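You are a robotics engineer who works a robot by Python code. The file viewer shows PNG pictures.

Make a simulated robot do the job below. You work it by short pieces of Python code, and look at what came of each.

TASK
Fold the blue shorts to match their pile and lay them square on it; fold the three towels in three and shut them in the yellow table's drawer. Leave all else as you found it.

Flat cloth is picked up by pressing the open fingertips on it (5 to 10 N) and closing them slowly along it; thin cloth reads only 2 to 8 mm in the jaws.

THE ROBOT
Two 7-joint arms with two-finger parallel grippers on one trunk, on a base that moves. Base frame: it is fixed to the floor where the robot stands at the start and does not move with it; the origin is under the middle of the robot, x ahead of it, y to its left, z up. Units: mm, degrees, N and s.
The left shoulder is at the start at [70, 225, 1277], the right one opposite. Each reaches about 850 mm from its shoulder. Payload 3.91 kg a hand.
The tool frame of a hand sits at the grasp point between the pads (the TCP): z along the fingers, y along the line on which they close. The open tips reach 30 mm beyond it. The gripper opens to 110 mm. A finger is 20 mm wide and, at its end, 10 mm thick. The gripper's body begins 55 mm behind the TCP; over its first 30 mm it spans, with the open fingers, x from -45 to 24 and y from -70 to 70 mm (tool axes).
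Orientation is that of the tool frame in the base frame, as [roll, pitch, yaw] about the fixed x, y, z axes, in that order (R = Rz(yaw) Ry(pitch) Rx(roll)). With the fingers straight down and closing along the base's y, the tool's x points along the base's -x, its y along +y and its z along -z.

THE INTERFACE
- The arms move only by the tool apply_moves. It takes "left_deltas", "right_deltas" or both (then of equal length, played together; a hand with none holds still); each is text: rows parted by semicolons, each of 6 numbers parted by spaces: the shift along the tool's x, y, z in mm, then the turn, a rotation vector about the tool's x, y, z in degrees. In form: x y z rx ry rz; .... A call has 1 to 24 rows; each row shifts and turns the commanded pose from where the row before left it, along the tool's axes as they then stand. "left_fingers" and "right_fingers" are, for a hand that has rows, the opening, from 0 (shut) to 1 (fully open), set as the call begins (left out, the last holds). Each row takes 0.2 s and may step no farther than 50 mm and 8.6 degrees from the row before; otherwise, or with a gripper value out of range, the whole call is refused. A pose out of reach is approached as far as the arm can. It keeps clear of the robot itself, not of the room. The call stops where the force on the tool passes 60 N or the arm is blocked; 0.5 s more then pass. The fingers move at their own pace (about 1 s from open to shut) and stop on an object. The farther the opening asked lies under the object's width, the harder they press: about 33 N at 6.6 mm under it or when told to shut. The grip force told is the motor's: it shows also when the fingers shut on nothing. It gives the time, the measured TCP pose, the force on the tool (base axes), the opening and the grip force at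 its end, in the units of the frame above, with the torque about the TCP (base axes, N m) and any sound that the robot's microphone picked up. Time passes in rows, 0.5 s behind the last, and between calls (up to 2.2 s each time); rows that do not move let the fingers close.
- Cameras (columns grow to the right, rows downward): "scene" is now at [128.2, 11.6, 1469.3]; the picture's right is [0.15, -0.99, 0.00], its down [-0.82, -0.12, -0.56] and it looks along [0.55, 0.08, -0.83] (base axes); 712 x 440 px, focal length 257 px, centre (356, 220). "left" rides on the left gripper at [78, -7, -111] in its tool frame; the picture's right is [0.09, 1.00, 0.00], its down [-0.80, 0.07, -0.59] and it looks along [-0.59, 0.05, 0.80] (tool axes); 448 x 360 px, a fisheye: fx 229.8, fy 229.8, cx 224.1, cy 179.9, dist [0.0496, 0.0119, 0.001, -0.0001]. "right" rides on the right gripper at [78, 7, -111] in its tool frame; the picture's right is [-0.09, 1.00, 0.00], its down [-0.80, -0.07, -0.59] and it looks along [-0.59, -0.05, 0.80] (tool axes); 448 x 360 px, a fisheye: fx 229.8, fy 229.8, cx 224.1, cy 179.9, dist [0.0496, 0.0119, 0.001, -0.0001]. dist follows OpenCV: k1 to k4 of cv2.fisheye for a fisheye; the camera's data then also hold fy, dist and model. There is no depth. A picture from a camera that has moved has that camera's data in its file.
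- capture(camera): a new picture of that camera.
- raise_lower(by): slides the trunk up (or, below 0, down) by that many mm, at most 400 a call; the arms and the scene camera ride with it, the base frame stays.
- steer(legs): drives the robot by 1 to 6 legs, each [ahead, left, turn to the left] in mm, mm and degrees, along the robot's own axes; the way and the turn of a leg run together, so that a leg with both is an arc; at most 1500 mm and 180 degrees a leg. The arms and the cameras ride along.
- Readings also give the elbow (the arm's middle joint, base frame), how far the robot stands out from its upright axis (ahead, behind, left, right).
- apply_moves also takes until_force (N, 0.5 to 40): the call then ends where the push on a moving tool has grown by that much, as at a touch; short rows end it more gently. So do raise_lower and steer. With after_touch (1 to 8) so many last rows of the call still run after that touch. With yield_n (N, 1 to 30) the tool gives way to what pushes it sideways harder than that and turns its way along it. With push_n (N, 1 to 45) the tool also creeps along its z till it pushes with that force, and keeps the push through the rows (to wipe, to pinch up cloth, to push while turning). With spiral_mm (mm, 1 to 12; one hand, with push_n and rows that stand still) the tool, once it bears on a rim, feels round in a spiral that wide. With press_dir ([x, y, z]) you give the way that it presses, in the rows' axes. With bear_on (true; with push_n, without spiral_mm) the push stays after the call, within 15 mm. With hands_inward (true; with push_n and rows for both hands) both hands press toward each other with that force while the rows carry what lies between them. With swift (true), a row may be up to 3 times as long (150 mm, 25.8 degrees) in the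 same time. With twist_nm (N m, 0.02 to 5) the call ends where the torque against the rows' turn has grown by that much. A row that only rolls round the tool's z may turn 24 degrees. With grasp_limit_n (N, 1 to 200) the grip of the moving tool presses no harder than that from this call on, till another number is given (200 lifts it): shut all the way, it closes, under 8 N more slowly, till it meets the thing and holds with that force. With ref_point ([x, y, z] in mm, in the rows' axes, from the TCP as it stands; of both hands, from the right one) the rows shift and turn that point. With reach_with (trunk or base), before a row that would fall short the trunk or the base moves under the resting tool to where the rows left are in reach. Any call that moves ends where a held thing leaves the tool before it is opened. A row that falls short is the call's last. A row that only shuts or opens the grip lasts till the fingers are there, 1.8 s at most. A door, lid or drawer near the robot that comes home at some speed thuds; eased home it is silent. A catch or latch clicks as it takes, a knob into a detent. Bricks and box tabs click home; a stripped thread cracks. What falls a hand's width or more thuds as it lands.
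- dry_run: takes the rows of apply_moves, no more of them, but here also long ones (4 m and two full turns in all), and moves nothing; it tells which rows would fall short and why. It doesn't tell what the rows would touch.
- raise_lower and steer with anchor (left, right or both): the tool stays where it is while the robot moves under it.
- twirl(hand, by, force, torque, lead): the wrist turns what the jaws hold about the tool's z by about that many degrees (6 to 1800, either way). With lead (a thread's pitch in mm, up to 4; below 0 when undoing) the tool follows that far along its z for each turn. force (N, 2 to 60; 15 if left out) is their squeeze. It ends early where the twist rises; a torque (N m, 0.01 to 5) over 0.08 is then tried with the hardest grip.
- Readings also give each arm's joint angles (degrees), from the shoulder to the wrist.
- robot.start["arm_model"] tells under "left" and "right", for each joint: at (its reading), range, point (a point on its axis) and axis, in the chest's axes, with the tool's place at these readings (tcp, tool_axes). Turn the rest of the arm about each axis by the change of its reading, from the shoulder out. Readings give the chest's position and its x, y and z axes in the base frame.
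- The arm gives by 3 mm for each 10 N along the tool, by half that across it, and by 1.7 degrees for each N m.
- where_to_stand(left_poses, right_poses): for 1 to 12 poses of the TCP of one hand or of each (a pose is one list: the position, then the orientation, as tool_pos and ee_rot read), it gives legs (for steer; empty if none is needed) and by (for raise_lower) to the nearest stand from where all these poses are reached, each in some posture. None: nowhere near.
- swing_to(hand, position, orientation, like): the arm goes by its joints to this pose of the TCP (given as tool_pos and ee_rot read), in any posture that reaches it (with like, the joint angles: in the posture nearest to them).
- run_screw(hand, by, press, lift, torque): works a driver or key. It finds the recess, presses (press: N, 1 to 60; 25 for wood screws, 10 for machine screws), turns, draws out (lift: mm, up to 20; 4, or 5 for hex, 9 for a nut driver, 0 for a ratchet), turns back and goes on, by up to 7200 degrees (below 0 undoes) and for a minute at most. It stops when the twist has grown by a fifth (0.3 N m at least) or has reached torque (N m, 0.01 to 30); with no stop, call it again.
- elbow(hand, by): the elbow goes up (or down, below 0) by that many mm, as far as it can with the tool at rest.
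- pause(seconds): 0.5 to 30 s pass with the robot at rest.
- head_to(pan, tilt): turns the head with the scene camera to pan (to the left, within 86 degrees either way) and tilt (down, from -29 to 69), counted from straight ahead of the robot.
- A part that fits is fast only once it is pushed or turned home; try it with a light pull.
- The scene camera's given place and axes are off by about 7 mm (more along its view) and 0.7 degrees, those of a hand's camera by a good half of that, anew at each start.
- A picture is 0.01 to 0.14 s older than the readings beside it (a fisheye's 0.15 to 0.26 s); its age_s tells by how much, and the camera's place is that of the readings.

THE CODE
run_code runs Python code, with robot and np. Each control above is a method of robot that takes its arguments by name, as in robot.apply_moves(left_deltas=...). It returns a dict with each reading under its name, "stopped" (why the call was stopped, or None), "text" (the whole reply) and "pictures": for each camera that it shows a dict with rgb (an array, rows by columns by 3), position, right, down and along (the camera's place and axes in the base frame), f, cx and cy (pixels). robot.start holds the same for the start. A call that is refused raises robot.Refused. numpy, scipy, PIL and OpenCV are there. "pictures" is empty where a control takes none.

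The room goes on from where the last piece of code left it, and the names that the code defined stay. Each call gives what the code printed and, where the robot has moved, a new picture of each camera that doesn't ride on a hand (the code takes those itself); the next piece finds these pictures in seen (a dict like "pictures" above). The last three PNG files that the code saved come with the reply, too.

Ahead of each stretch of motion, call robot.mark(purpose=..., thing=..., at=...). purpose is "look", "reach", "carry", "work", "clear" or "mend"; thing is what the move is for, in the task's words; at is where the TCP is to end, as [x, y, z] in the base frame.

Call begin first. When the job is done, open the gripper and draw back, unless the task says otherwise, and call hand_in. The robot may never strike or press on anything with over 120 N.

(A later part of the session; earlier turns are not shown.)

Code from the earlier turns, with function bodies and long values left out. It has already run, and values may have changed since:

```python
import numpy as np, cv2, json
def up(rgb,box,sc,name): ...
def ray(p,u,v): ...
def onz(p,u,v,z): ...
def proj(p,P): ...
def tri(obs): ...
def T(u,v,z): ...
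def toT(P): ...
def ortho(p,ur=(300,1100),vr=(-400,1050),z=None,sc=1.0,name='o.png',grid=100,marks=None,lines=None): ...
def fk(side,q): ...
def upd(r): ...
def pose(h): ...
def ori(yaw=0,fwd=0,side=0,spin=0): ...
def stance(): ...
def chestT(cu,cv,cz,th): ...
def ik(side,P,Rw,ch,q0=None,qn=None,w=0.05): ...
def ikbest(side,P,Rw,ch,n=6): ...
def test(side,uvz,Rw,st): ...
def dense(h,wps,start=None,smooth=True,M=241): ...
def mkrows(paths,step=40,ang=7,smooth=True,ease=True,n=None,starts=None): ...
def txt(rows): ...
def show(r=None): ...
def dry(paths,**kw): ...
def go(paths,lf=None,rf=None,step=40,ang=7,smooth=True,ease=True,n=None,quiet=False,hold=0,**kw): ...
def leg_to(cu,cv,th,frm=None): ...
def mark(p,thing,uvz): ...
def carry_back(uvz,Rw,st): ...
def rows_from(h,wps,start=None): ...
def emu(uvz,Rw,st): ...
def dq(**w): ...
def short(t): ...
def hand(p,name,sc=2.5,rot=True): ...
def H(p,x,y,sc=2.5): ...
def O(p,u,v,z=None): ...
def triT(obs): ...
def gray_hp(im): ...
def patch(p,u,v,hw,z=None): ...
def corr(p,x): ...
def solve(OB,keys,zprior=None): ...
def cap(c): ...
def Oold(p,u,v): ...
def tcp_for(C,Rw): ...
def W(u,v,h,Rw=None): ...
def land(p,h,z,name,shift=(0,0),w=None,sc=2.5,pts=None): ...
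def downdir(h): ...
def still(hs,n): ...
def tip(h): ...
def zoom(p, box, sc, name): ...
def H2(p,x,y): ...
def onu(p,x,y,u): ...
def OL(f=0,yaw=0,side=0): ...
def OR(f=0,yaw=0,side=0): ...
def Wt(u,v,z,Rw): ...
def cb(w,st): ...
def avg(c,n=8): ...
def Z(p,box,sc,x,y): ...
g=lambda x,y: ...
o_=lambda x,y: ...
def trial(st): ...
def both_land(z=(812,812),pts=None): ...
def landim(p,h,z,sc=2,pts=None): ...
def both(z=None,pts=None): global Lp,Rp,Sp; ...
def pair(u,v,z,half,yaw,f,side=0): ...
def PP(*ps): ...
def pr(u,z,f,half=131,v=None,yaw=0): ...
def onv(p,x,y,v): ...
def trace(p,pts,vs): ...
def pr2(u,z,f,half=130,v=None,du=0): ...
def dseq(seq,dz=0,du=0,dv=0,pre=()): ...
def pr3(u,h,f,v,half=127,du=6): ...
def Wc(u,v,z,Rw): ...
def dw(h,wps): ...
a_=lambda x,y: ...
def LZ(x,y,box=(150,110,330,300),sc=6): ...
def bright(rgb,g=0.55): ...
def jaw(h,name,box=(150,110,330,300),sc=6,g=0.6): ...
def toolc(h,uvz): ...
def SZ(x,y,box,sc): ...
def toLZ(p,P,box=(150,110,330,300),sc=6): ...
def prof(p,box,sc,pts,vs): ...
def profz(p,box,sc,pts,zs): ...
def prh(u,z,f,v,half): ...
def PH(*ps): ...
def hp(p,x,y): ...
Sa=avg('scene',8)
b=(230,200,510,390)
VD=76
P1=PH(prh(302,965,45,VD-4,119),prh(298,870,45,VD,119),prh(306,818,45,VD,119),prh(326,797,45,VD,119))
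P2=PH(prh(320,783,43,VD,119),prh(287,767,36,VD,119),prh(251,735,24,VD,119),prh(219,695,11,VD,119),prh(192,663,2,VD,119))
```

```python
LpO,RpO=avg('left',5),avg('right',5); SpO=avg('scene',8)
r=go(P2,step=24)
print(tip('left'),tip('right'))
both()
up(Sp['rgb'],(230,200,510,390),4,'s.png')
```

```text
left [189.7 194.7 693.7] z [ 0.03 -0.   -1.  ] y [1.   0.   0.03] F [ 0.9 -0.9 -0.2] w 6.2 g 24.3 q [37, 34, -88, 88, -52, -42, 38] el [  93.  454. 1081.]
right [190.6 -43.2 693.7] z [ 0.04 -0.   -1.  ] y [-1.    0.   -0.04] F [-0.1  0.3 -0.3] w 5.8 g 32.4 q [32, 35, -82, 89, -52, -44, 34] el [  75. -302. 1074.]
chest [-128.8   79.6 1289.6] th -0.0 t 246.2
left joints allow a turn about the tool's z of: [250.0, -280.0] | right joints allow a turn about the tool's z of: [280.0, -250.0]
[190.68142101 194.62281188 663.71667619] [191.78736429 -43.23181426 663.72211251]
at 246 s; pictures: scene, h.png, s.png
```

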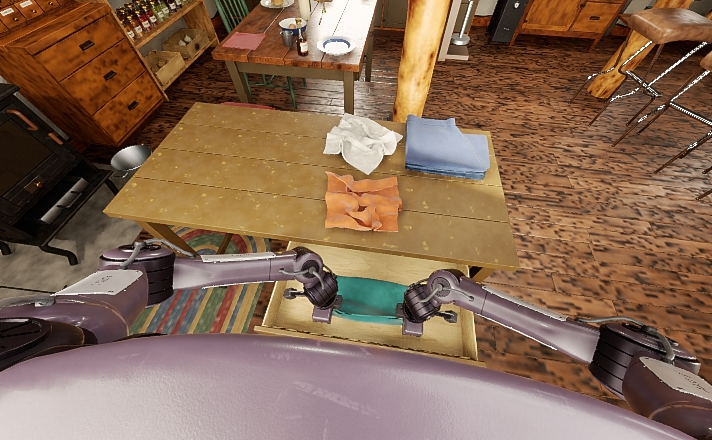

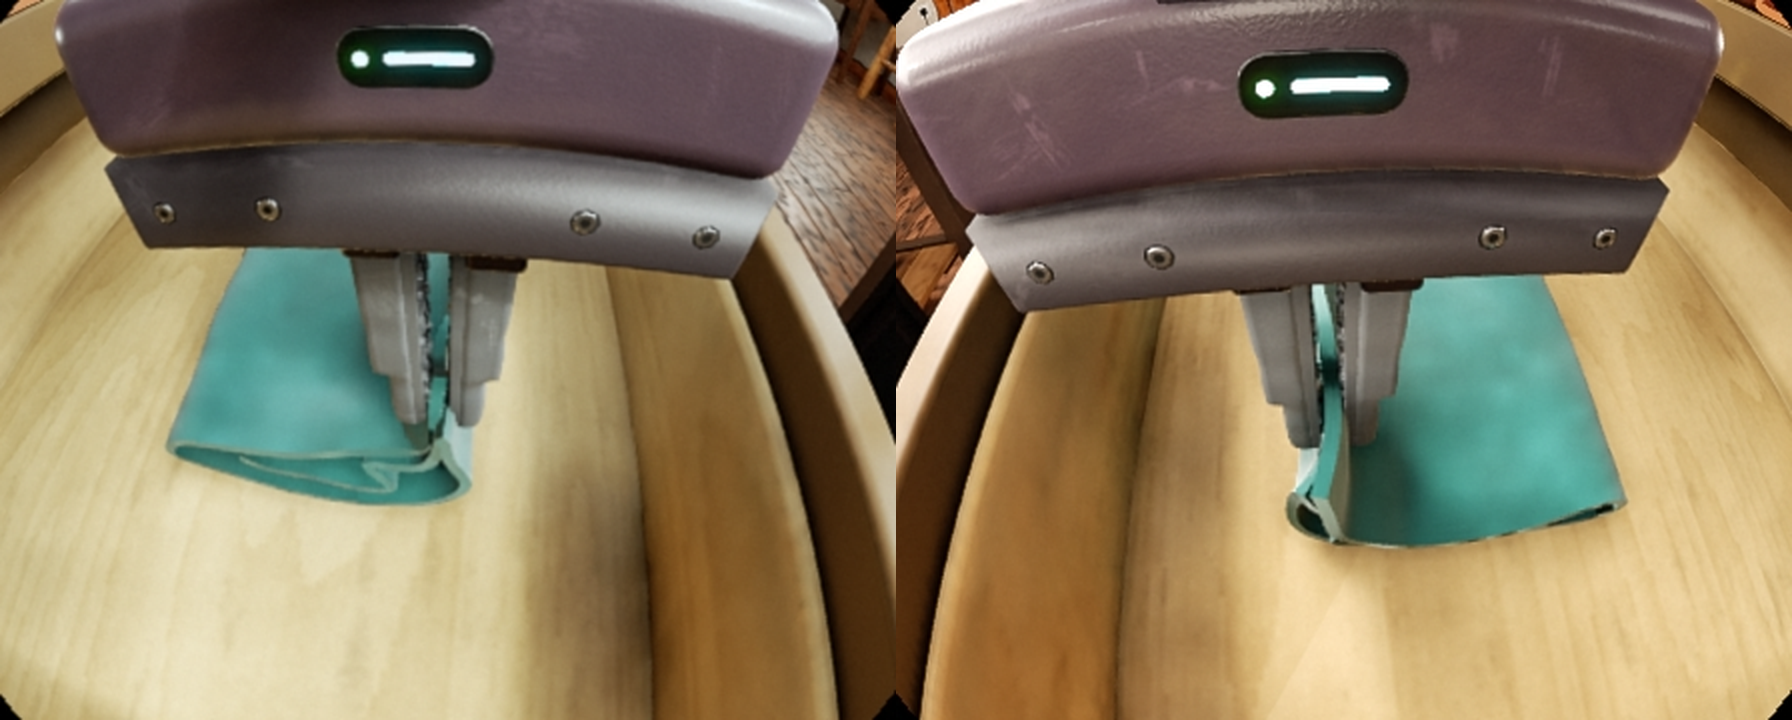

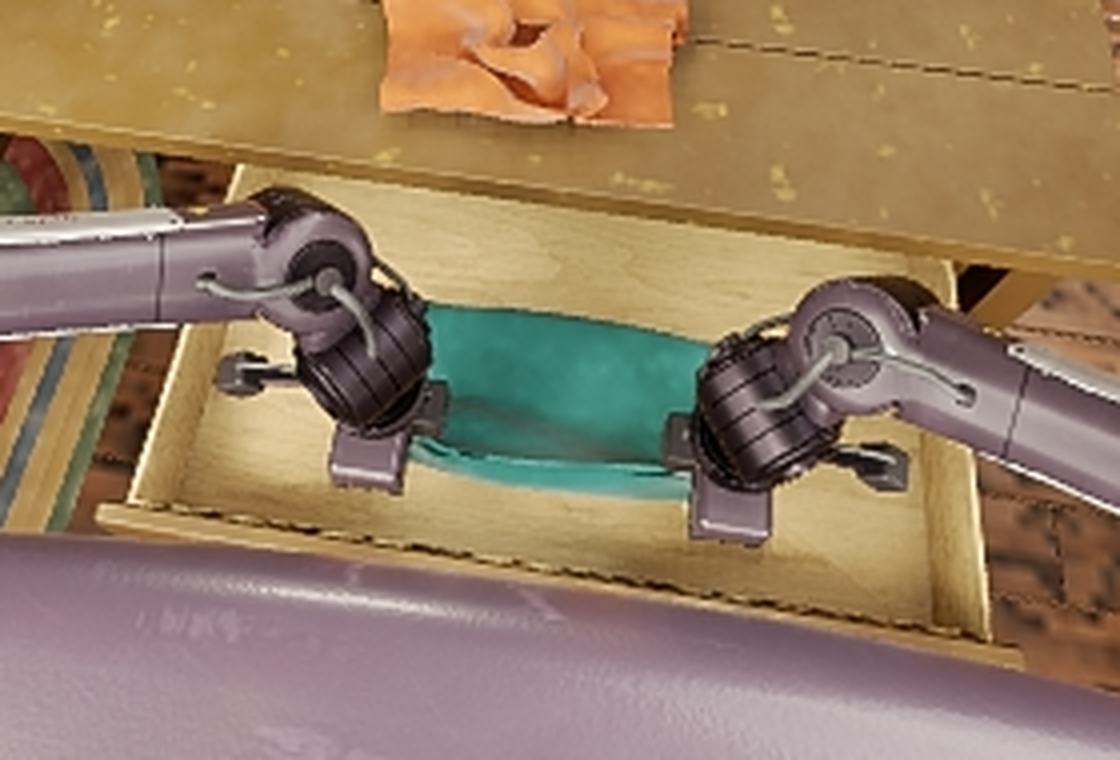

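```python
La=jaw('left','l1.png',box=(70,170,270,280),sc=7,g=1.0)
Ra=jaw('right','r1.png',box=(180,185,380,295),sc=7,g=0.8)
```

```text
at 246 s; pictures: l1.png, r1.png
```

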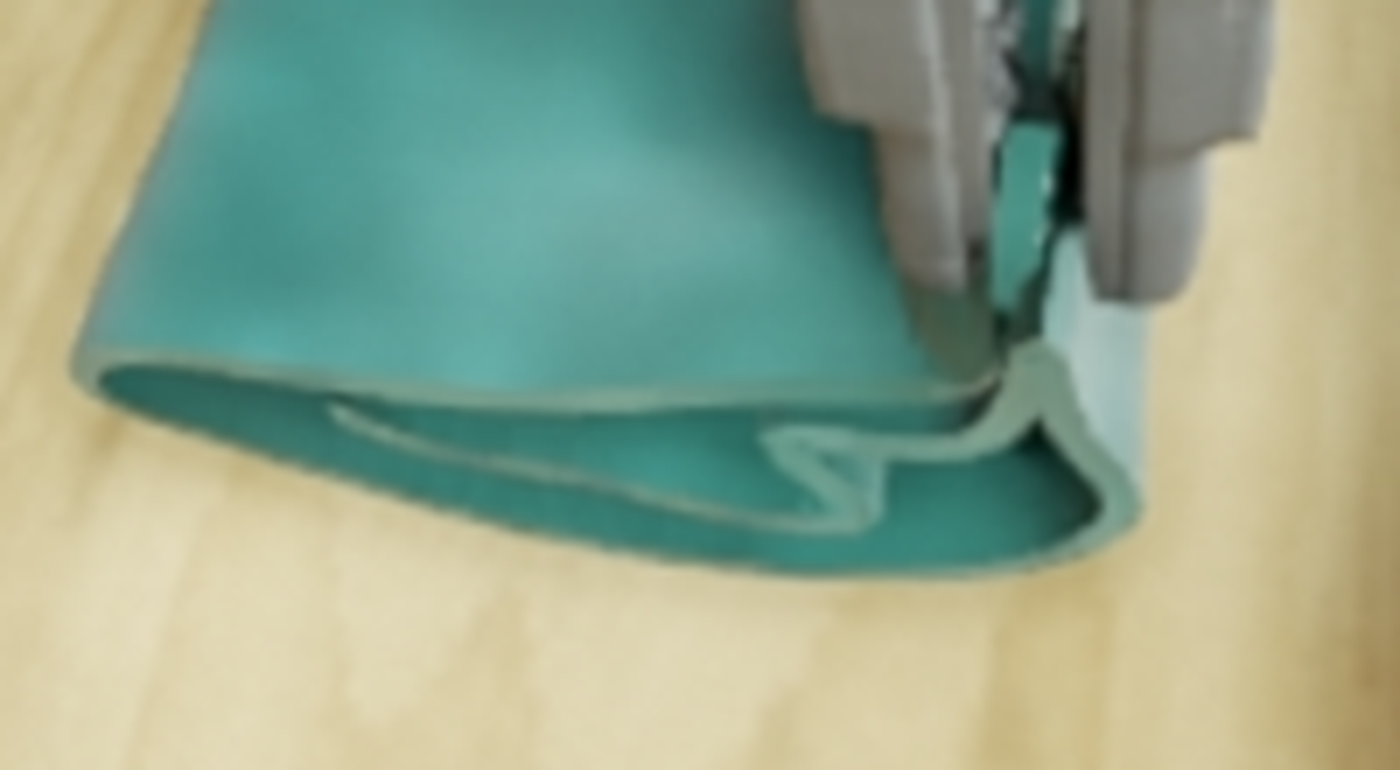

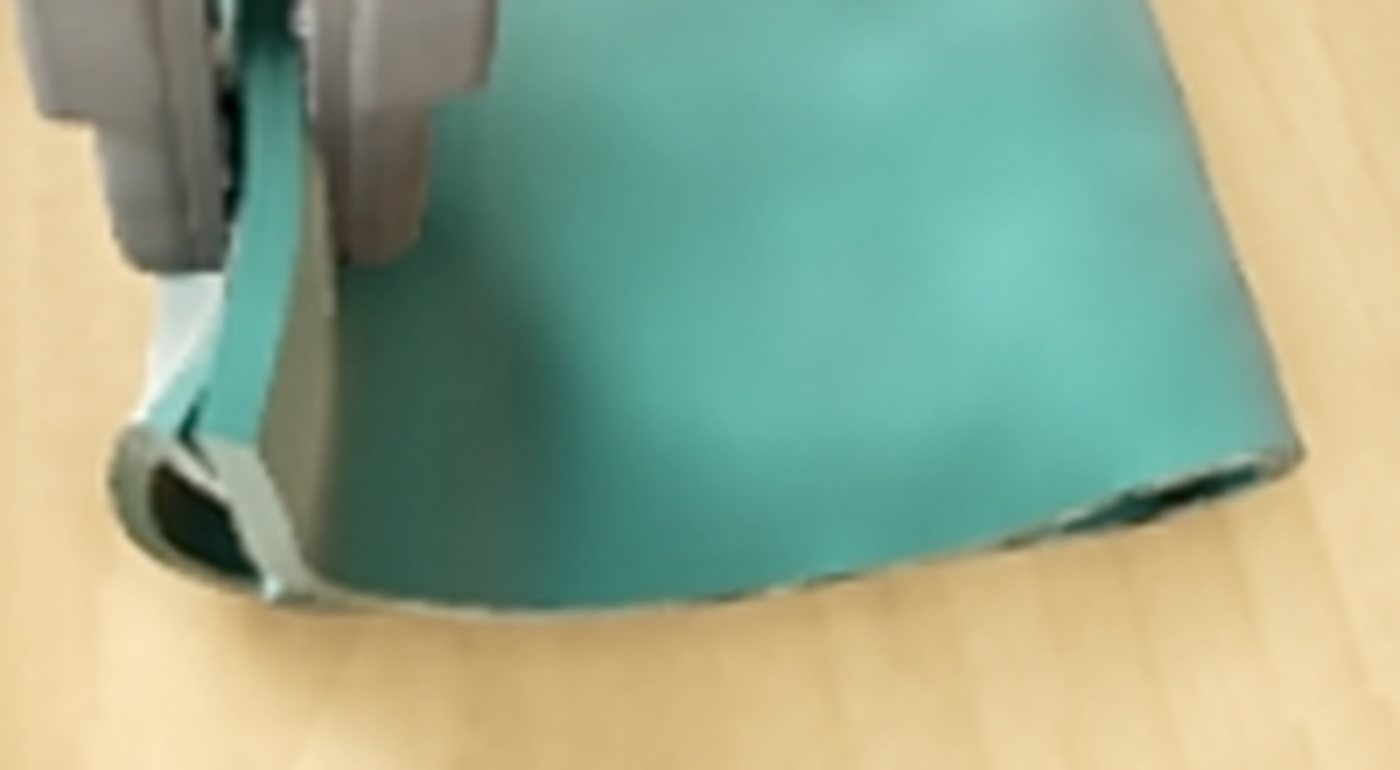

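```python
prof(La,(70,170,270,280),7,dict(far=(75,365),Aedge=(335,405),z1=(860,520),z2=(765,435),nose=(1030,345),bulge=(1135,500),bot=(800,578),Bmid=(550,400)),(212,216,220))
mark('clear','green towel',(180,76,740))
P=PH(prh(183,663,1,VD,119),prh(170,665,-2,VD,119),prh(168,682,-2,VD,119))
d=dry(P)
if 'every row' in d['text']:
    r=go(P,lf=32/110,rf=32/110,n=5)
    La=jaw('left','l1.png',box=(60,150,290,290),sc=6,g=1.0)
    Ra=jaw('right','r1.png',box=(160,160,390,300),sc=6,g=0.8)
```

```text
far        [(316, 642), (307, 652), (299, 662)]
Aedge      [(277, 642), (271, 652), (265, 662)]
z1         [(215, 624), (213, 635), (210, 646)]
z2         [(222, 648), (219, 657), (216, 667)]
nose       [(192, 674), (191, 682), (190, 690)]
bulge      [(182, 637), (182, 648), (182, 658)]
bot        [(227, 598), (224, 611), (221, 624)]
Bmid       [(246, 651), (241, 660), (237, 670)]
dry 3 every row is in reach
left [169.7 196.  711.5] z [-0.03  0.   -1.  ] y [ 1.   -0.   -0.03] F [-0.2  1.3 -1.1] w 32.2 g 0.0 q [36, 35, -86, 92, -60, -41, 44] el [  91.  460. 1083.]
right [169.3 -43.2 711.6] z [-0.04 -0.   -1.  ] y [-1.    0.    0.04] F [ 0.8 -0.5  0.1] w 31.7 g 0.2 q [31, 36, -79, 92, -61, -44, 40] el [  73. -304. 1074.]
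chest [-128.9   79.5 1289.5] th -0.0 t 247.6
left joints allow a turn about the tool's z of: [250.0, -290.0] | right joints allow a turn about the tool's z of: [290.0, -250.0]
at 248 s; pictures: scene, l1.png, r1.png
```

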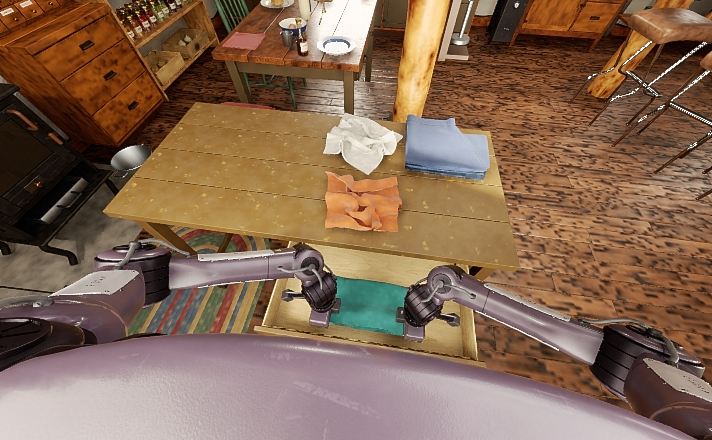

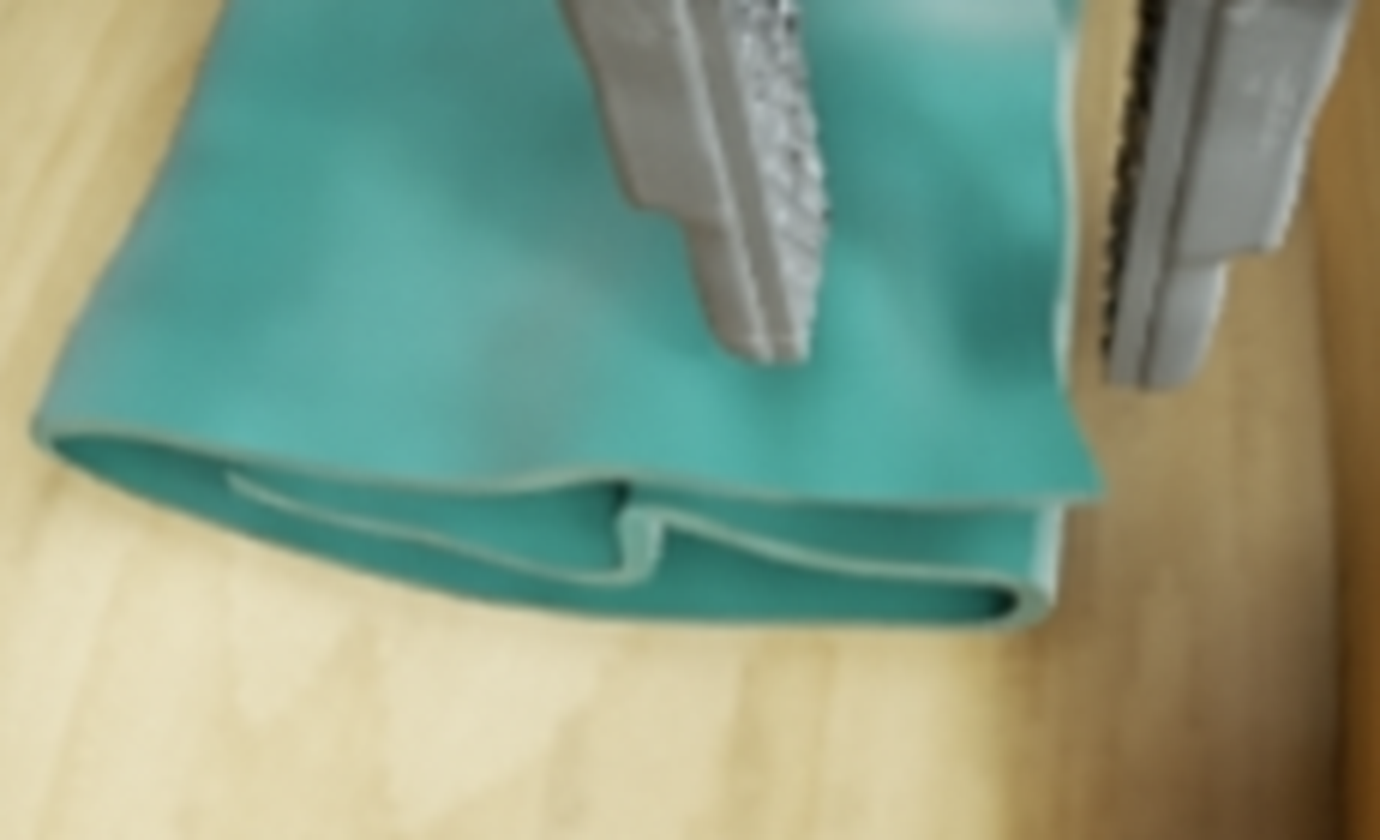

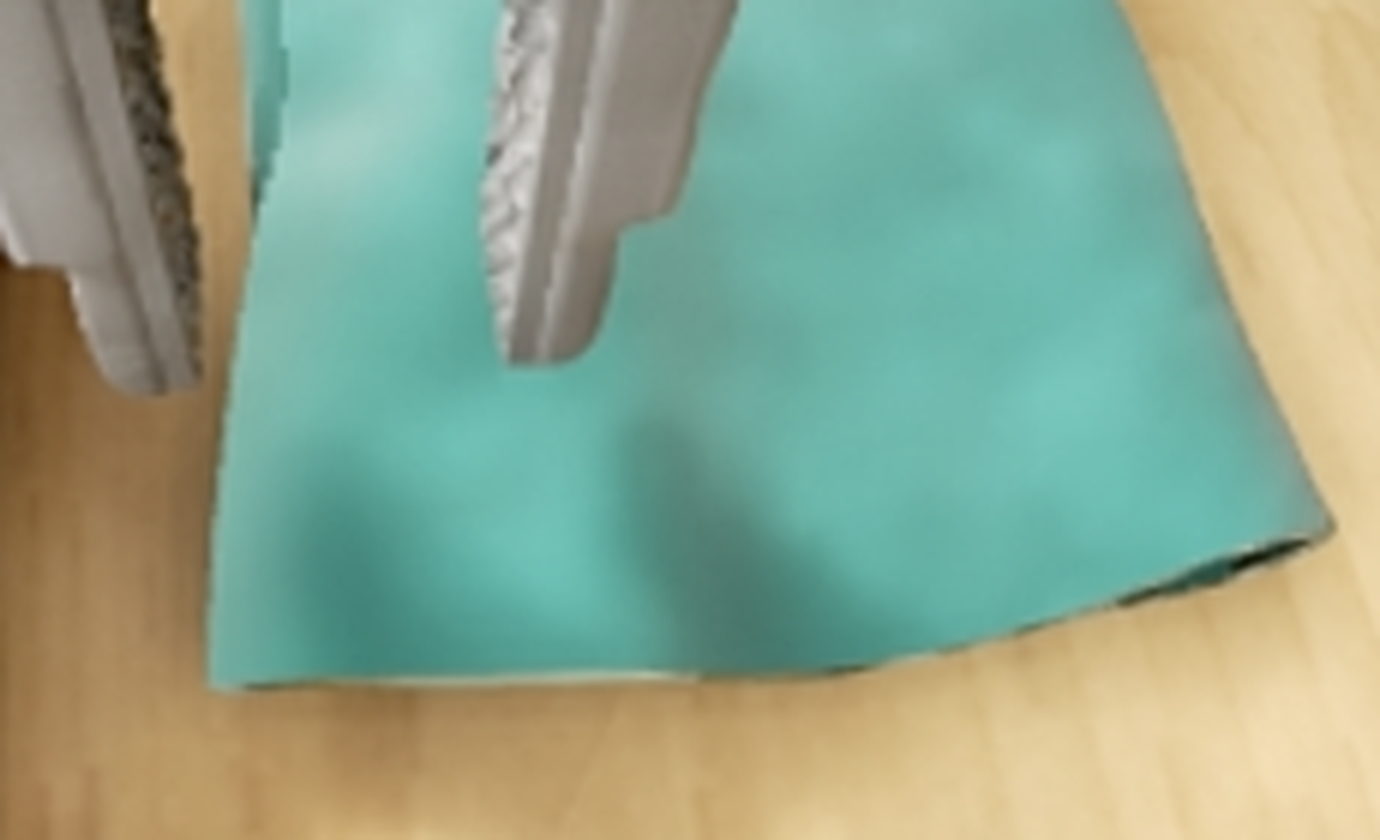

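```python
prof(La,(60,150,290,290),6,dict(far=(35,430),Aedge=(230,480),z1=(635,575),z2=(640,515),nose=(1055,600),bot=(700,627),bot2=(300,555),Bmid=(480,485),Bc=(1100,492)),(204,208,212,216,220))
prof(Ra,(160,160,390,300),6,dict(far=(1335,530),Aedge=(1230,572),Bmid=(800,675),Bc=(208,688)),(-66,-72,-78,-84))
Sa=avg('scene',8)
ortho(Sa,(80,400),(-150,300),z=660,sc=2.4,name='o.png',grid=50)
```

```text
far        [(332, 623), (323, 634), (314, 645), (305, 655), (297, 666)]
Aedge      [(294, 616), (287, 627), (280, 638), (273, 650), (266, 661)]
z1         [(223, 599), (220, 611), (217, 623), (214, 635), (211, 647)]
z2         [(217, 628), (214, 639), (212, 649), (209, 660), (206, 670)]
nose       [(152, 608), (153, 620), (154, 632), (154, 643), (155, 655)]
bot        [(216, 573), (213, 586), (210, 600), (208, 613), (205, 627)]
bot2       [(295, 580), (288, 593), (281, 606), (275, 619), (268, 633)]
Bmid       [(242, 632), (238, 642), (234, 653), (230, 663), (226, 673)]
Bc         [(150, 654), (151, 663), (152, 672), (153, 681), (154, 691)]
far        [(348, 593), (327, 620), (307, 647), (286, 674)]
Aedge      [(331, 579), (312, 607), (293, 636), (274, 664)]
Bmid       [(243, 565), (234, 595), (225, 625), (216, 655)]
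Bc         [(137, 609), (140, 634), (144, 659), (147, 684)]
at 248 s; pictures: o.png
```

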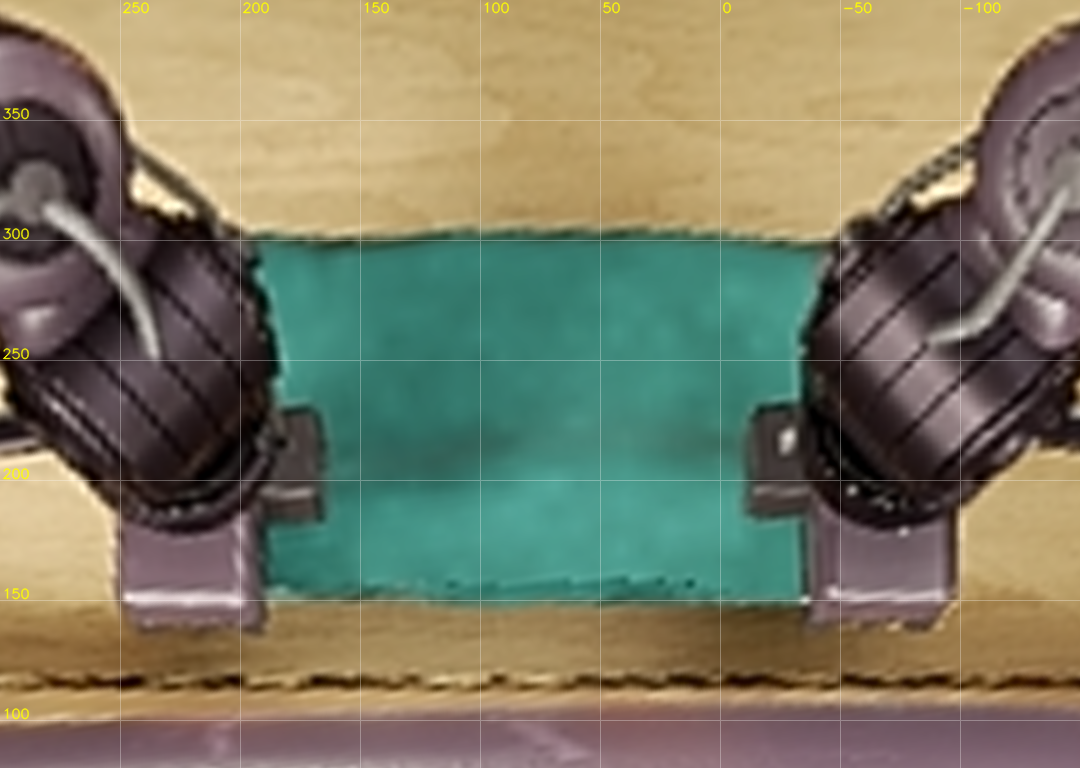

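```python
ortho(Sa,(340,700),(-40,340),z=815,sc=2.8,name='o.png',grid=50)
up(np.ascontiguousarray(LpO['rgb'][::-1,::-1]),(50,115,200,305),6,'l1.png')
up(np.ascontiguousarray(RpO['rgb'][::-1,::-1]),(240,125,370,235),8,'r1.png')
```

```text
at 248 s; pictures: o.png, l1.png, r1.png
```

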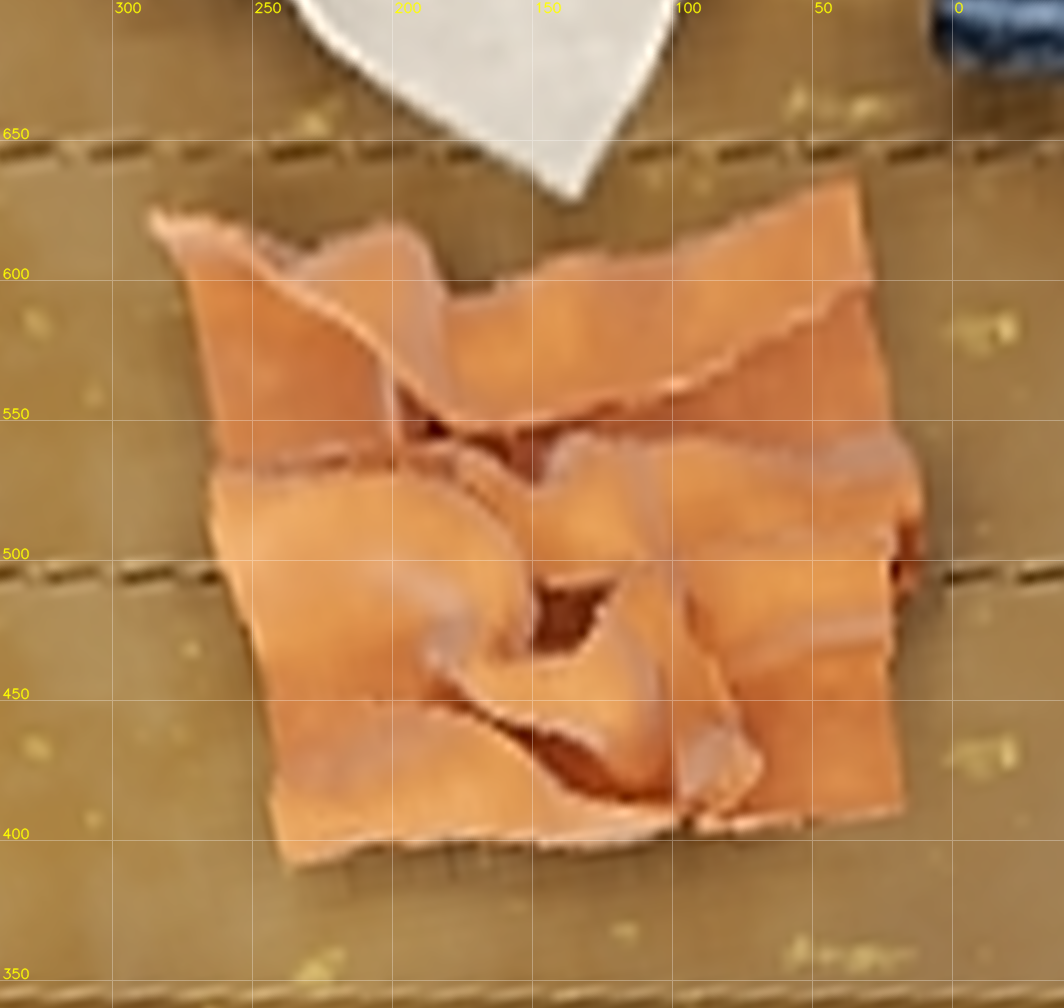

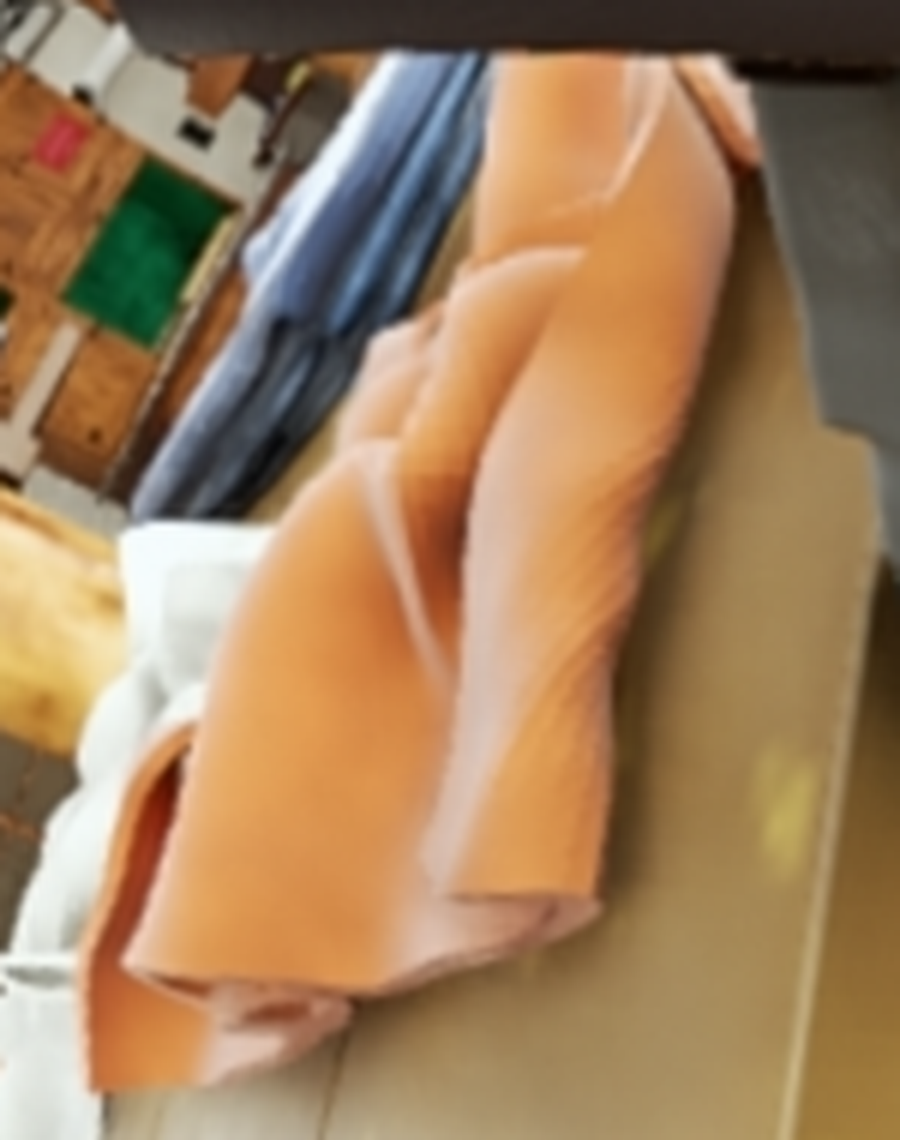

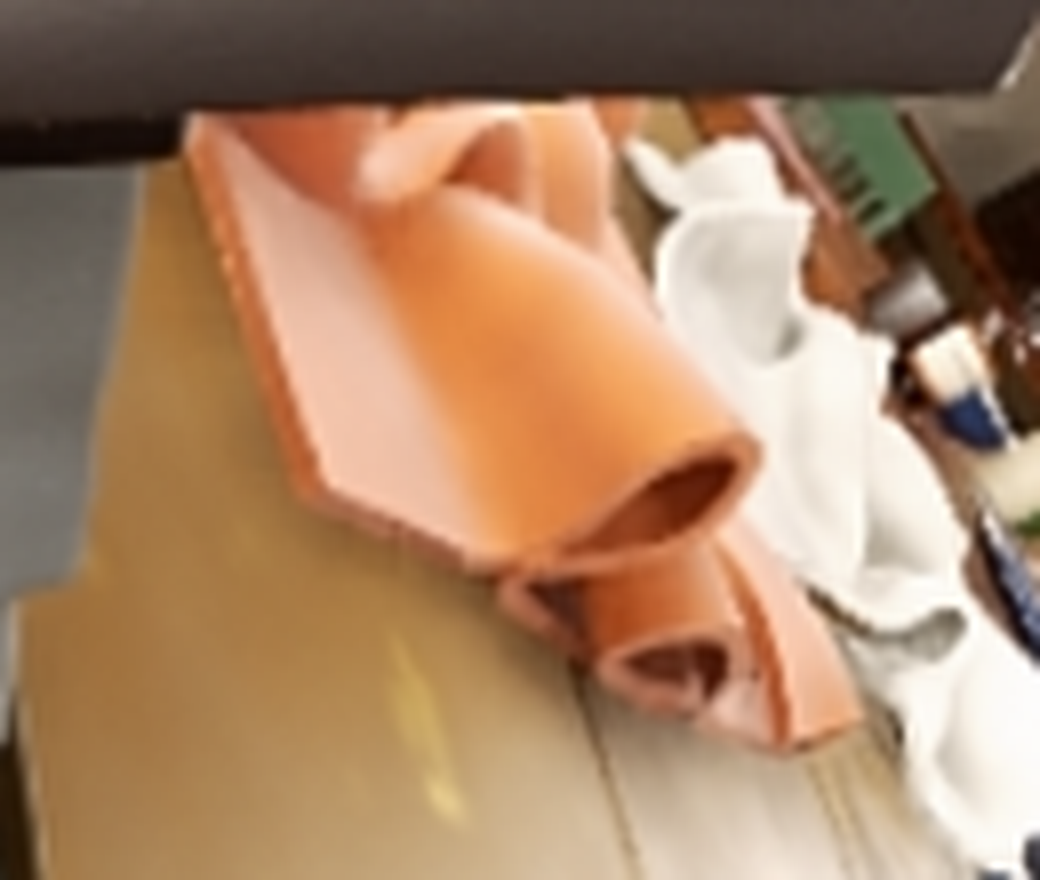

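```python
bl=(50,115,200,305)
up(Sa['rgb'],(315,195,365,240),22,'s.png')
prof(LpO,bl,6,dict(fold=(598,905),corner=(432,882),base1=(480,955),base2=(380,992),top=(130,965)),(228,234,240,246,252))
prof(RpO,(240,125,370,235),8,dict(corner=(312,495),b1=(500,572),looptop=(755,450)),(10,15,20,25))
for f in (0,-20,-35):
    P={'left':[Wt(180,197,760,OL(0)),Wt(250,205,850,OL(3)),Wt(400,222,875,OL(f*0.7)),Wt(410,222,820,OL(f))],
       'right':[Wt(180,-40,760,OR(0)),Wt(250,-15,850,OR(3)),Wt(400,35,860,OR(3)),Wt(425,37,806,OR(3))]}
    d=dry(P)
```

```text
fold       [(427, 793), (402, 805), (376, 817), (351, 830), (326, 842)]
corner     [(452, 813), (424, 822), (395, 832), (367, 842), (339, 852)]
base1      [(507, 779), (472, 793), (437, 807), (402, 821), (367, 835)]
base2      [(620, 761), (571, 777), (522, 793), (473, 809), (424, 826)]
top        [(796, 803), (726, 814), (655, 825), (585, 836), (514, 847)]
corner     [(404, 807), (411, 804), (419, 801), (426, 797)]
b1         [(445, 814), (454, 811), (462, 808), (471, 805)]
looptop    [(448, 855), (457, 853), (466, 852), (475, 850)]
dry 12 every row is in reach
dry 12 every row is in reach
dry 12 left hand would fall short: row 11, 12 (row 11: joint 3 at its end (1 is at the shoulder); short by 34.0 mm and 7.0 degrees; the last pose is in reach with the trunk moved by -50.0 mm; with reach_with the robot looks for a place from which the rows are in reach)
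at 248 s; pictures: scene, s.png
```

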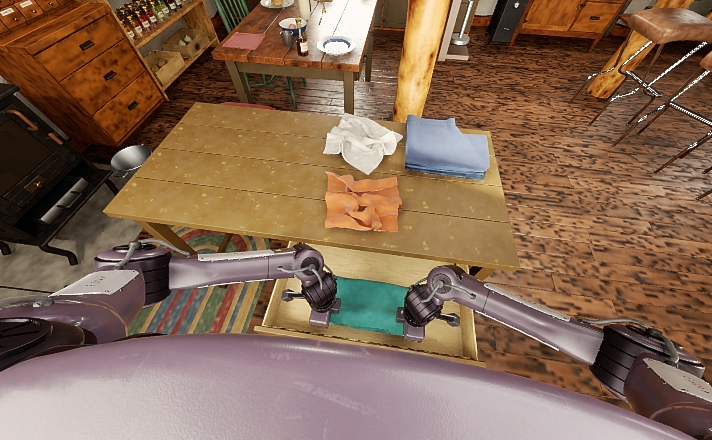

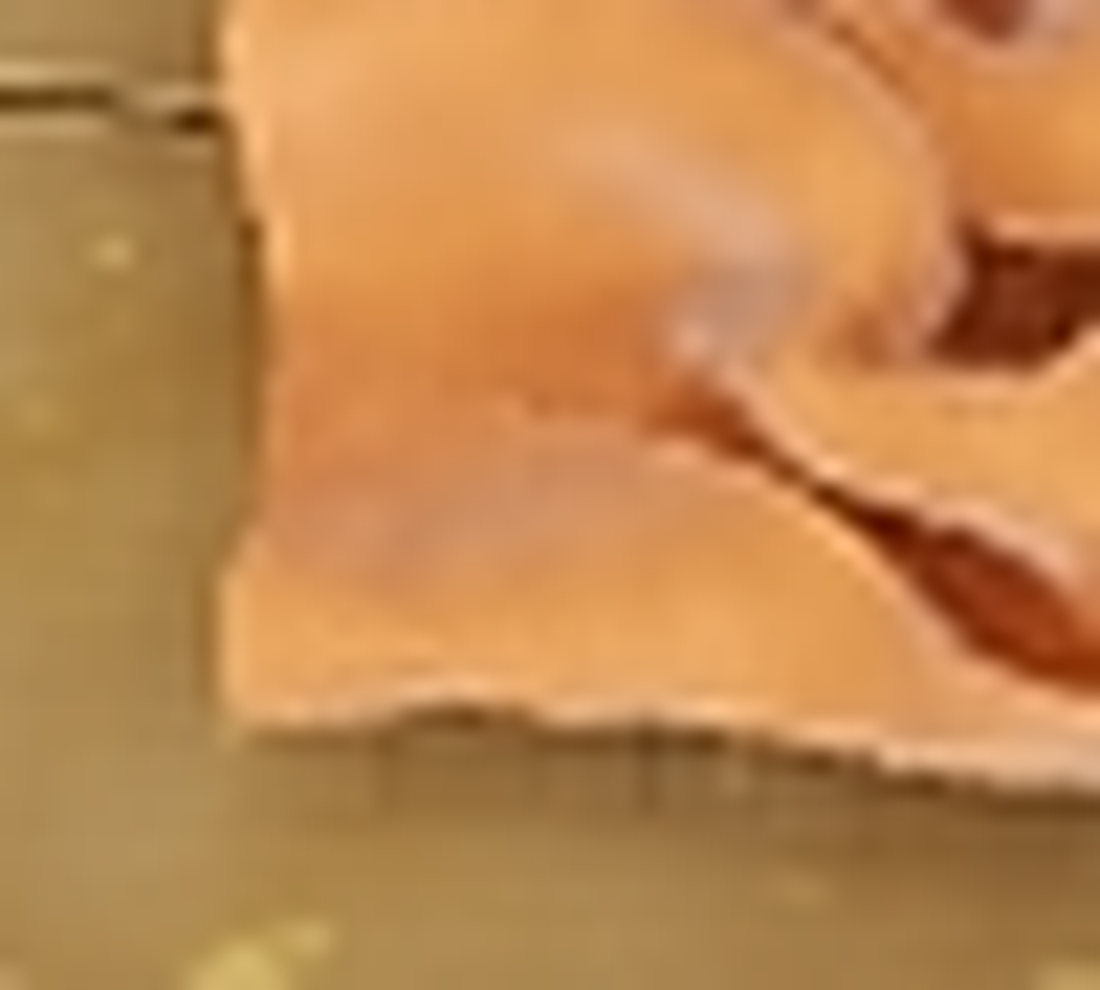

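```python
mark('reach','orange towel',(410,222,835))
P={'left':[Wt(178,197,755,OL(0)),Wt(245,205,850,OL(0)),Wt(350,217,880,OL(-5)),Wt(405,221,866,OL(-10))],
   'right':[Wt(178,-40,755,OR(0)),Wt(245,-18,850,OR(2)),Wt(360,20,868,OR(3)),Wt(422,36,840,OR(3))]}
d=dry(P)
if 'every row' in d['text']:
    r=go(P,lf=40/110,rf=40/110)
    La=jaw('left','l1.png',box=(90,130,330,320),sc=5,g=1.0)
    Ra=jaw('right','r1.png',box=(110,130,350,320),sc=5,g=1.0)
    Sa=avg('scene',8)
    ortho(Sa,(80,400),(-150,300),z=660,sc=2.0,name='o.png',grid=50)
```

```text
dry 11 every row is in reach
left [410.9 220.8 895.4] z [-0.18  0.   -0.98] y [ 0.98  0.   -0.18] F [0.5 0.2 0.1] w 40.0 g 0.0 q [88, 16, -116, 61, -72, 18, 47] el [ 230.  369. 1272.]
right [420.6  36.  870.5] z [ 0.05  0.01 -1.  ] y [-1.    0.   -0.05] F [ 0.4 -0.2  0.3] w 39.8 g 0.0 q [80, 9, -105, 62, -68, -4, 54] el [ 231. -174. 1233.]
chest [-126.6   80.3 1290.4] th -0.0 t 250.7
left joints allow a turn about the tool's z of: [240.0, -130.0] | right joints allow a turn about the tool's z of: [130.0, -250.0]
at 251 s; pictures: scene, l1.png, r1.png, o.png
```

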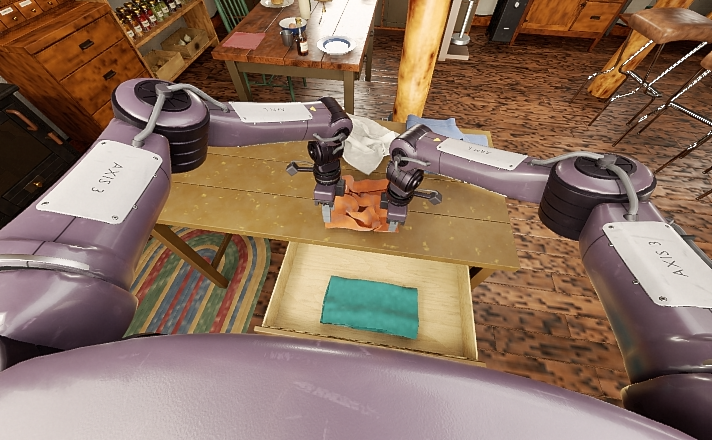

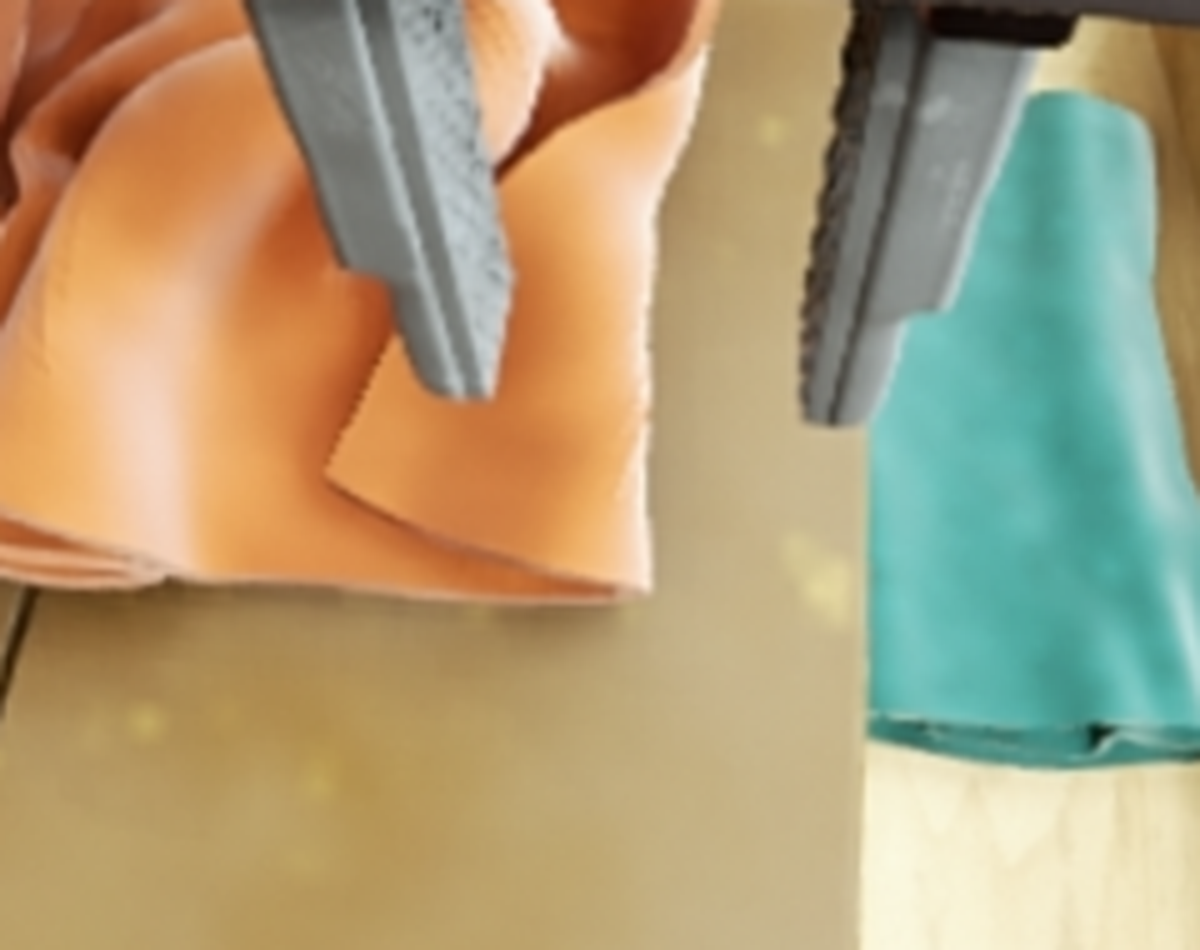

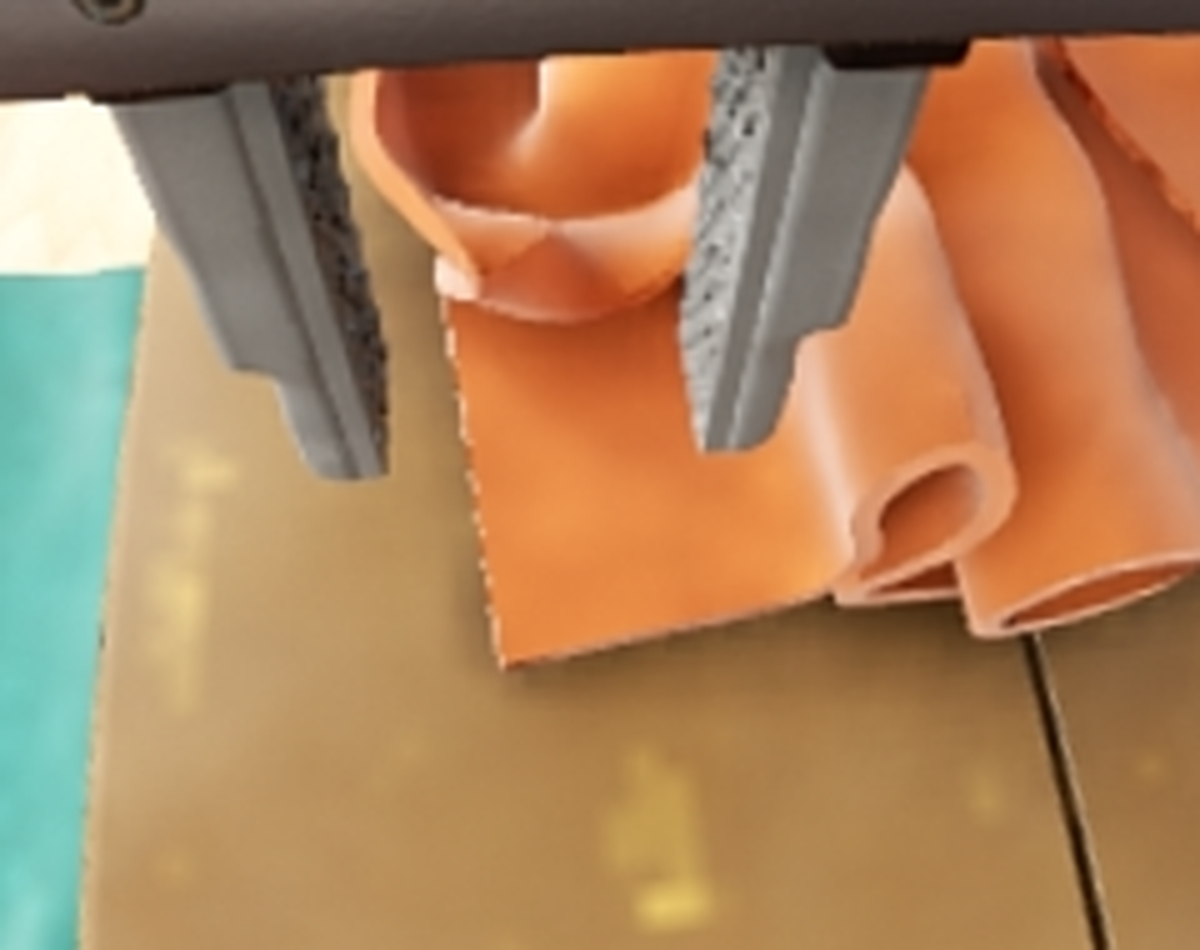

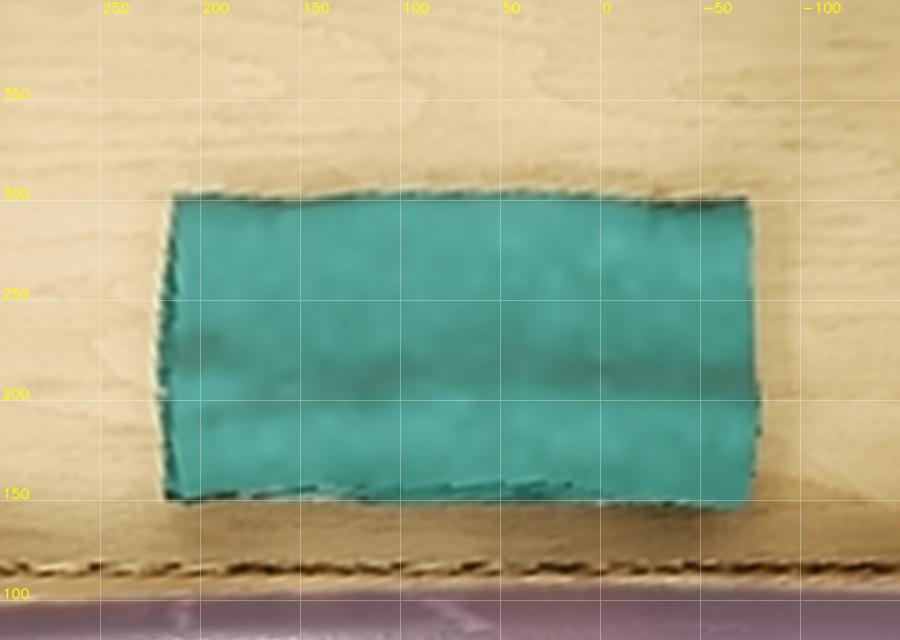

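```python
bL=(90,130,330,320); bR=(110,130,350,320)
SpO_box=(315,195,365,240)
for name,(x,y) in dict(corner=(325,475),fold=(650,592),edge2=(390,335),mid=(470,547)).items():
    print(name)
    for z in (810,816,822,828,834,840,846):
        q=np.array(onz(La,*LZ(x,y,bL,5),z))
        pp=np.array(proj(SpO,q)).ravel()
        print('  ',np.round(toT(q)),toLZ(LpO,q,bl,6),np.round([(pp[0]+0.5-315)*22,(pp[1]+0.5-195)*22]))
profz(Ra,bR,5,dict(corner=(503,666),edge=(455,330),side=(830,597)),(806,810))
```

```text
corner
   [458. 222. 810.] [441. 859.] [444. 384.]
   [457. 225. 816.] [409. 860.] [423. 363.]
   [456. 227. 822.] [376. 862.] [402. 343.]
   [455. 230. 828.] [342. 863.] [381. 322.]
   [453. 232. 834.] [306. 864.] [360. 301.]
   [452. 235. 840.] [270. 865.] [338. 280.]
   [451. 237. 846.] [233. 866.] [316. 258.]
fold
   [396. 234. 810.] [587. 893.] [276. 729.]
   [397. 236. 816.] [543. 894.] [259. 699.]
   [398. 238. 822.] [497. 896.] [242. 669.]
   [398. 240. 828.] [451. 898.] [224. 639.]
   [399. 243. 834.] [404. 899.] [206. 608.]
   [400. 245. 840.] [355. 900.] [188. 577.]
   [401. 247. 846.] [306. 900.] [170. 546.]
edge2
   [452. 191. 810.] [498. 691.] [651. 441.]
   [451. 194. 816.] [466. 695.] [625. 419.]
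   [450. 198. 822.] [433. 698.] [599. 397.]
   [450. 201. 828.] [399. 702.] [573. 375.]
   [449. 204. 834.] [363. 706.] [546. 352.]
   [448. 208. 840.] [327. 709.] [519. 329.]
   [447. 211. 846.] [289. 713.] [492. 306.]
mid
   [429. 231. 810.] [495. 892.] [346. 537.]
   [429. 233. 816.] [458. 894.] [327. 513.]
   [429. 235. 822.] [420. 895.] [308. 488.]
   [429. 238. 828.] [380. 896.] [289. 463.]
   [428. 240. 834.] [340. 896.] [270. 438.]
   [428. 242. 840.] [299. 897.] [251. 412.]
   [428. 244. 846.] [257. 897.] [231. 386.]
corner     [(412, 12), (412, 11)]
edge       [(407, 76), (407, 74)]
side       [(467, 20), (465, 18)]
at 251 s; pictures: none, as the robot has not moved
```

```python
up(np.ascontiguousarray(La['rgb'][::-1,::-1]),(0,120,170,300),6,'l1.png')
up(np.ascontiguousarray(Ra['rgb'][::-1,::-1]),(270,110,448,290),6,'r1.png')
up(SpO['rgb'],(318,165,408,240),14,'s.png')
```

```text
at 251 s; pictures: l1.png, r1.png, s.png
```

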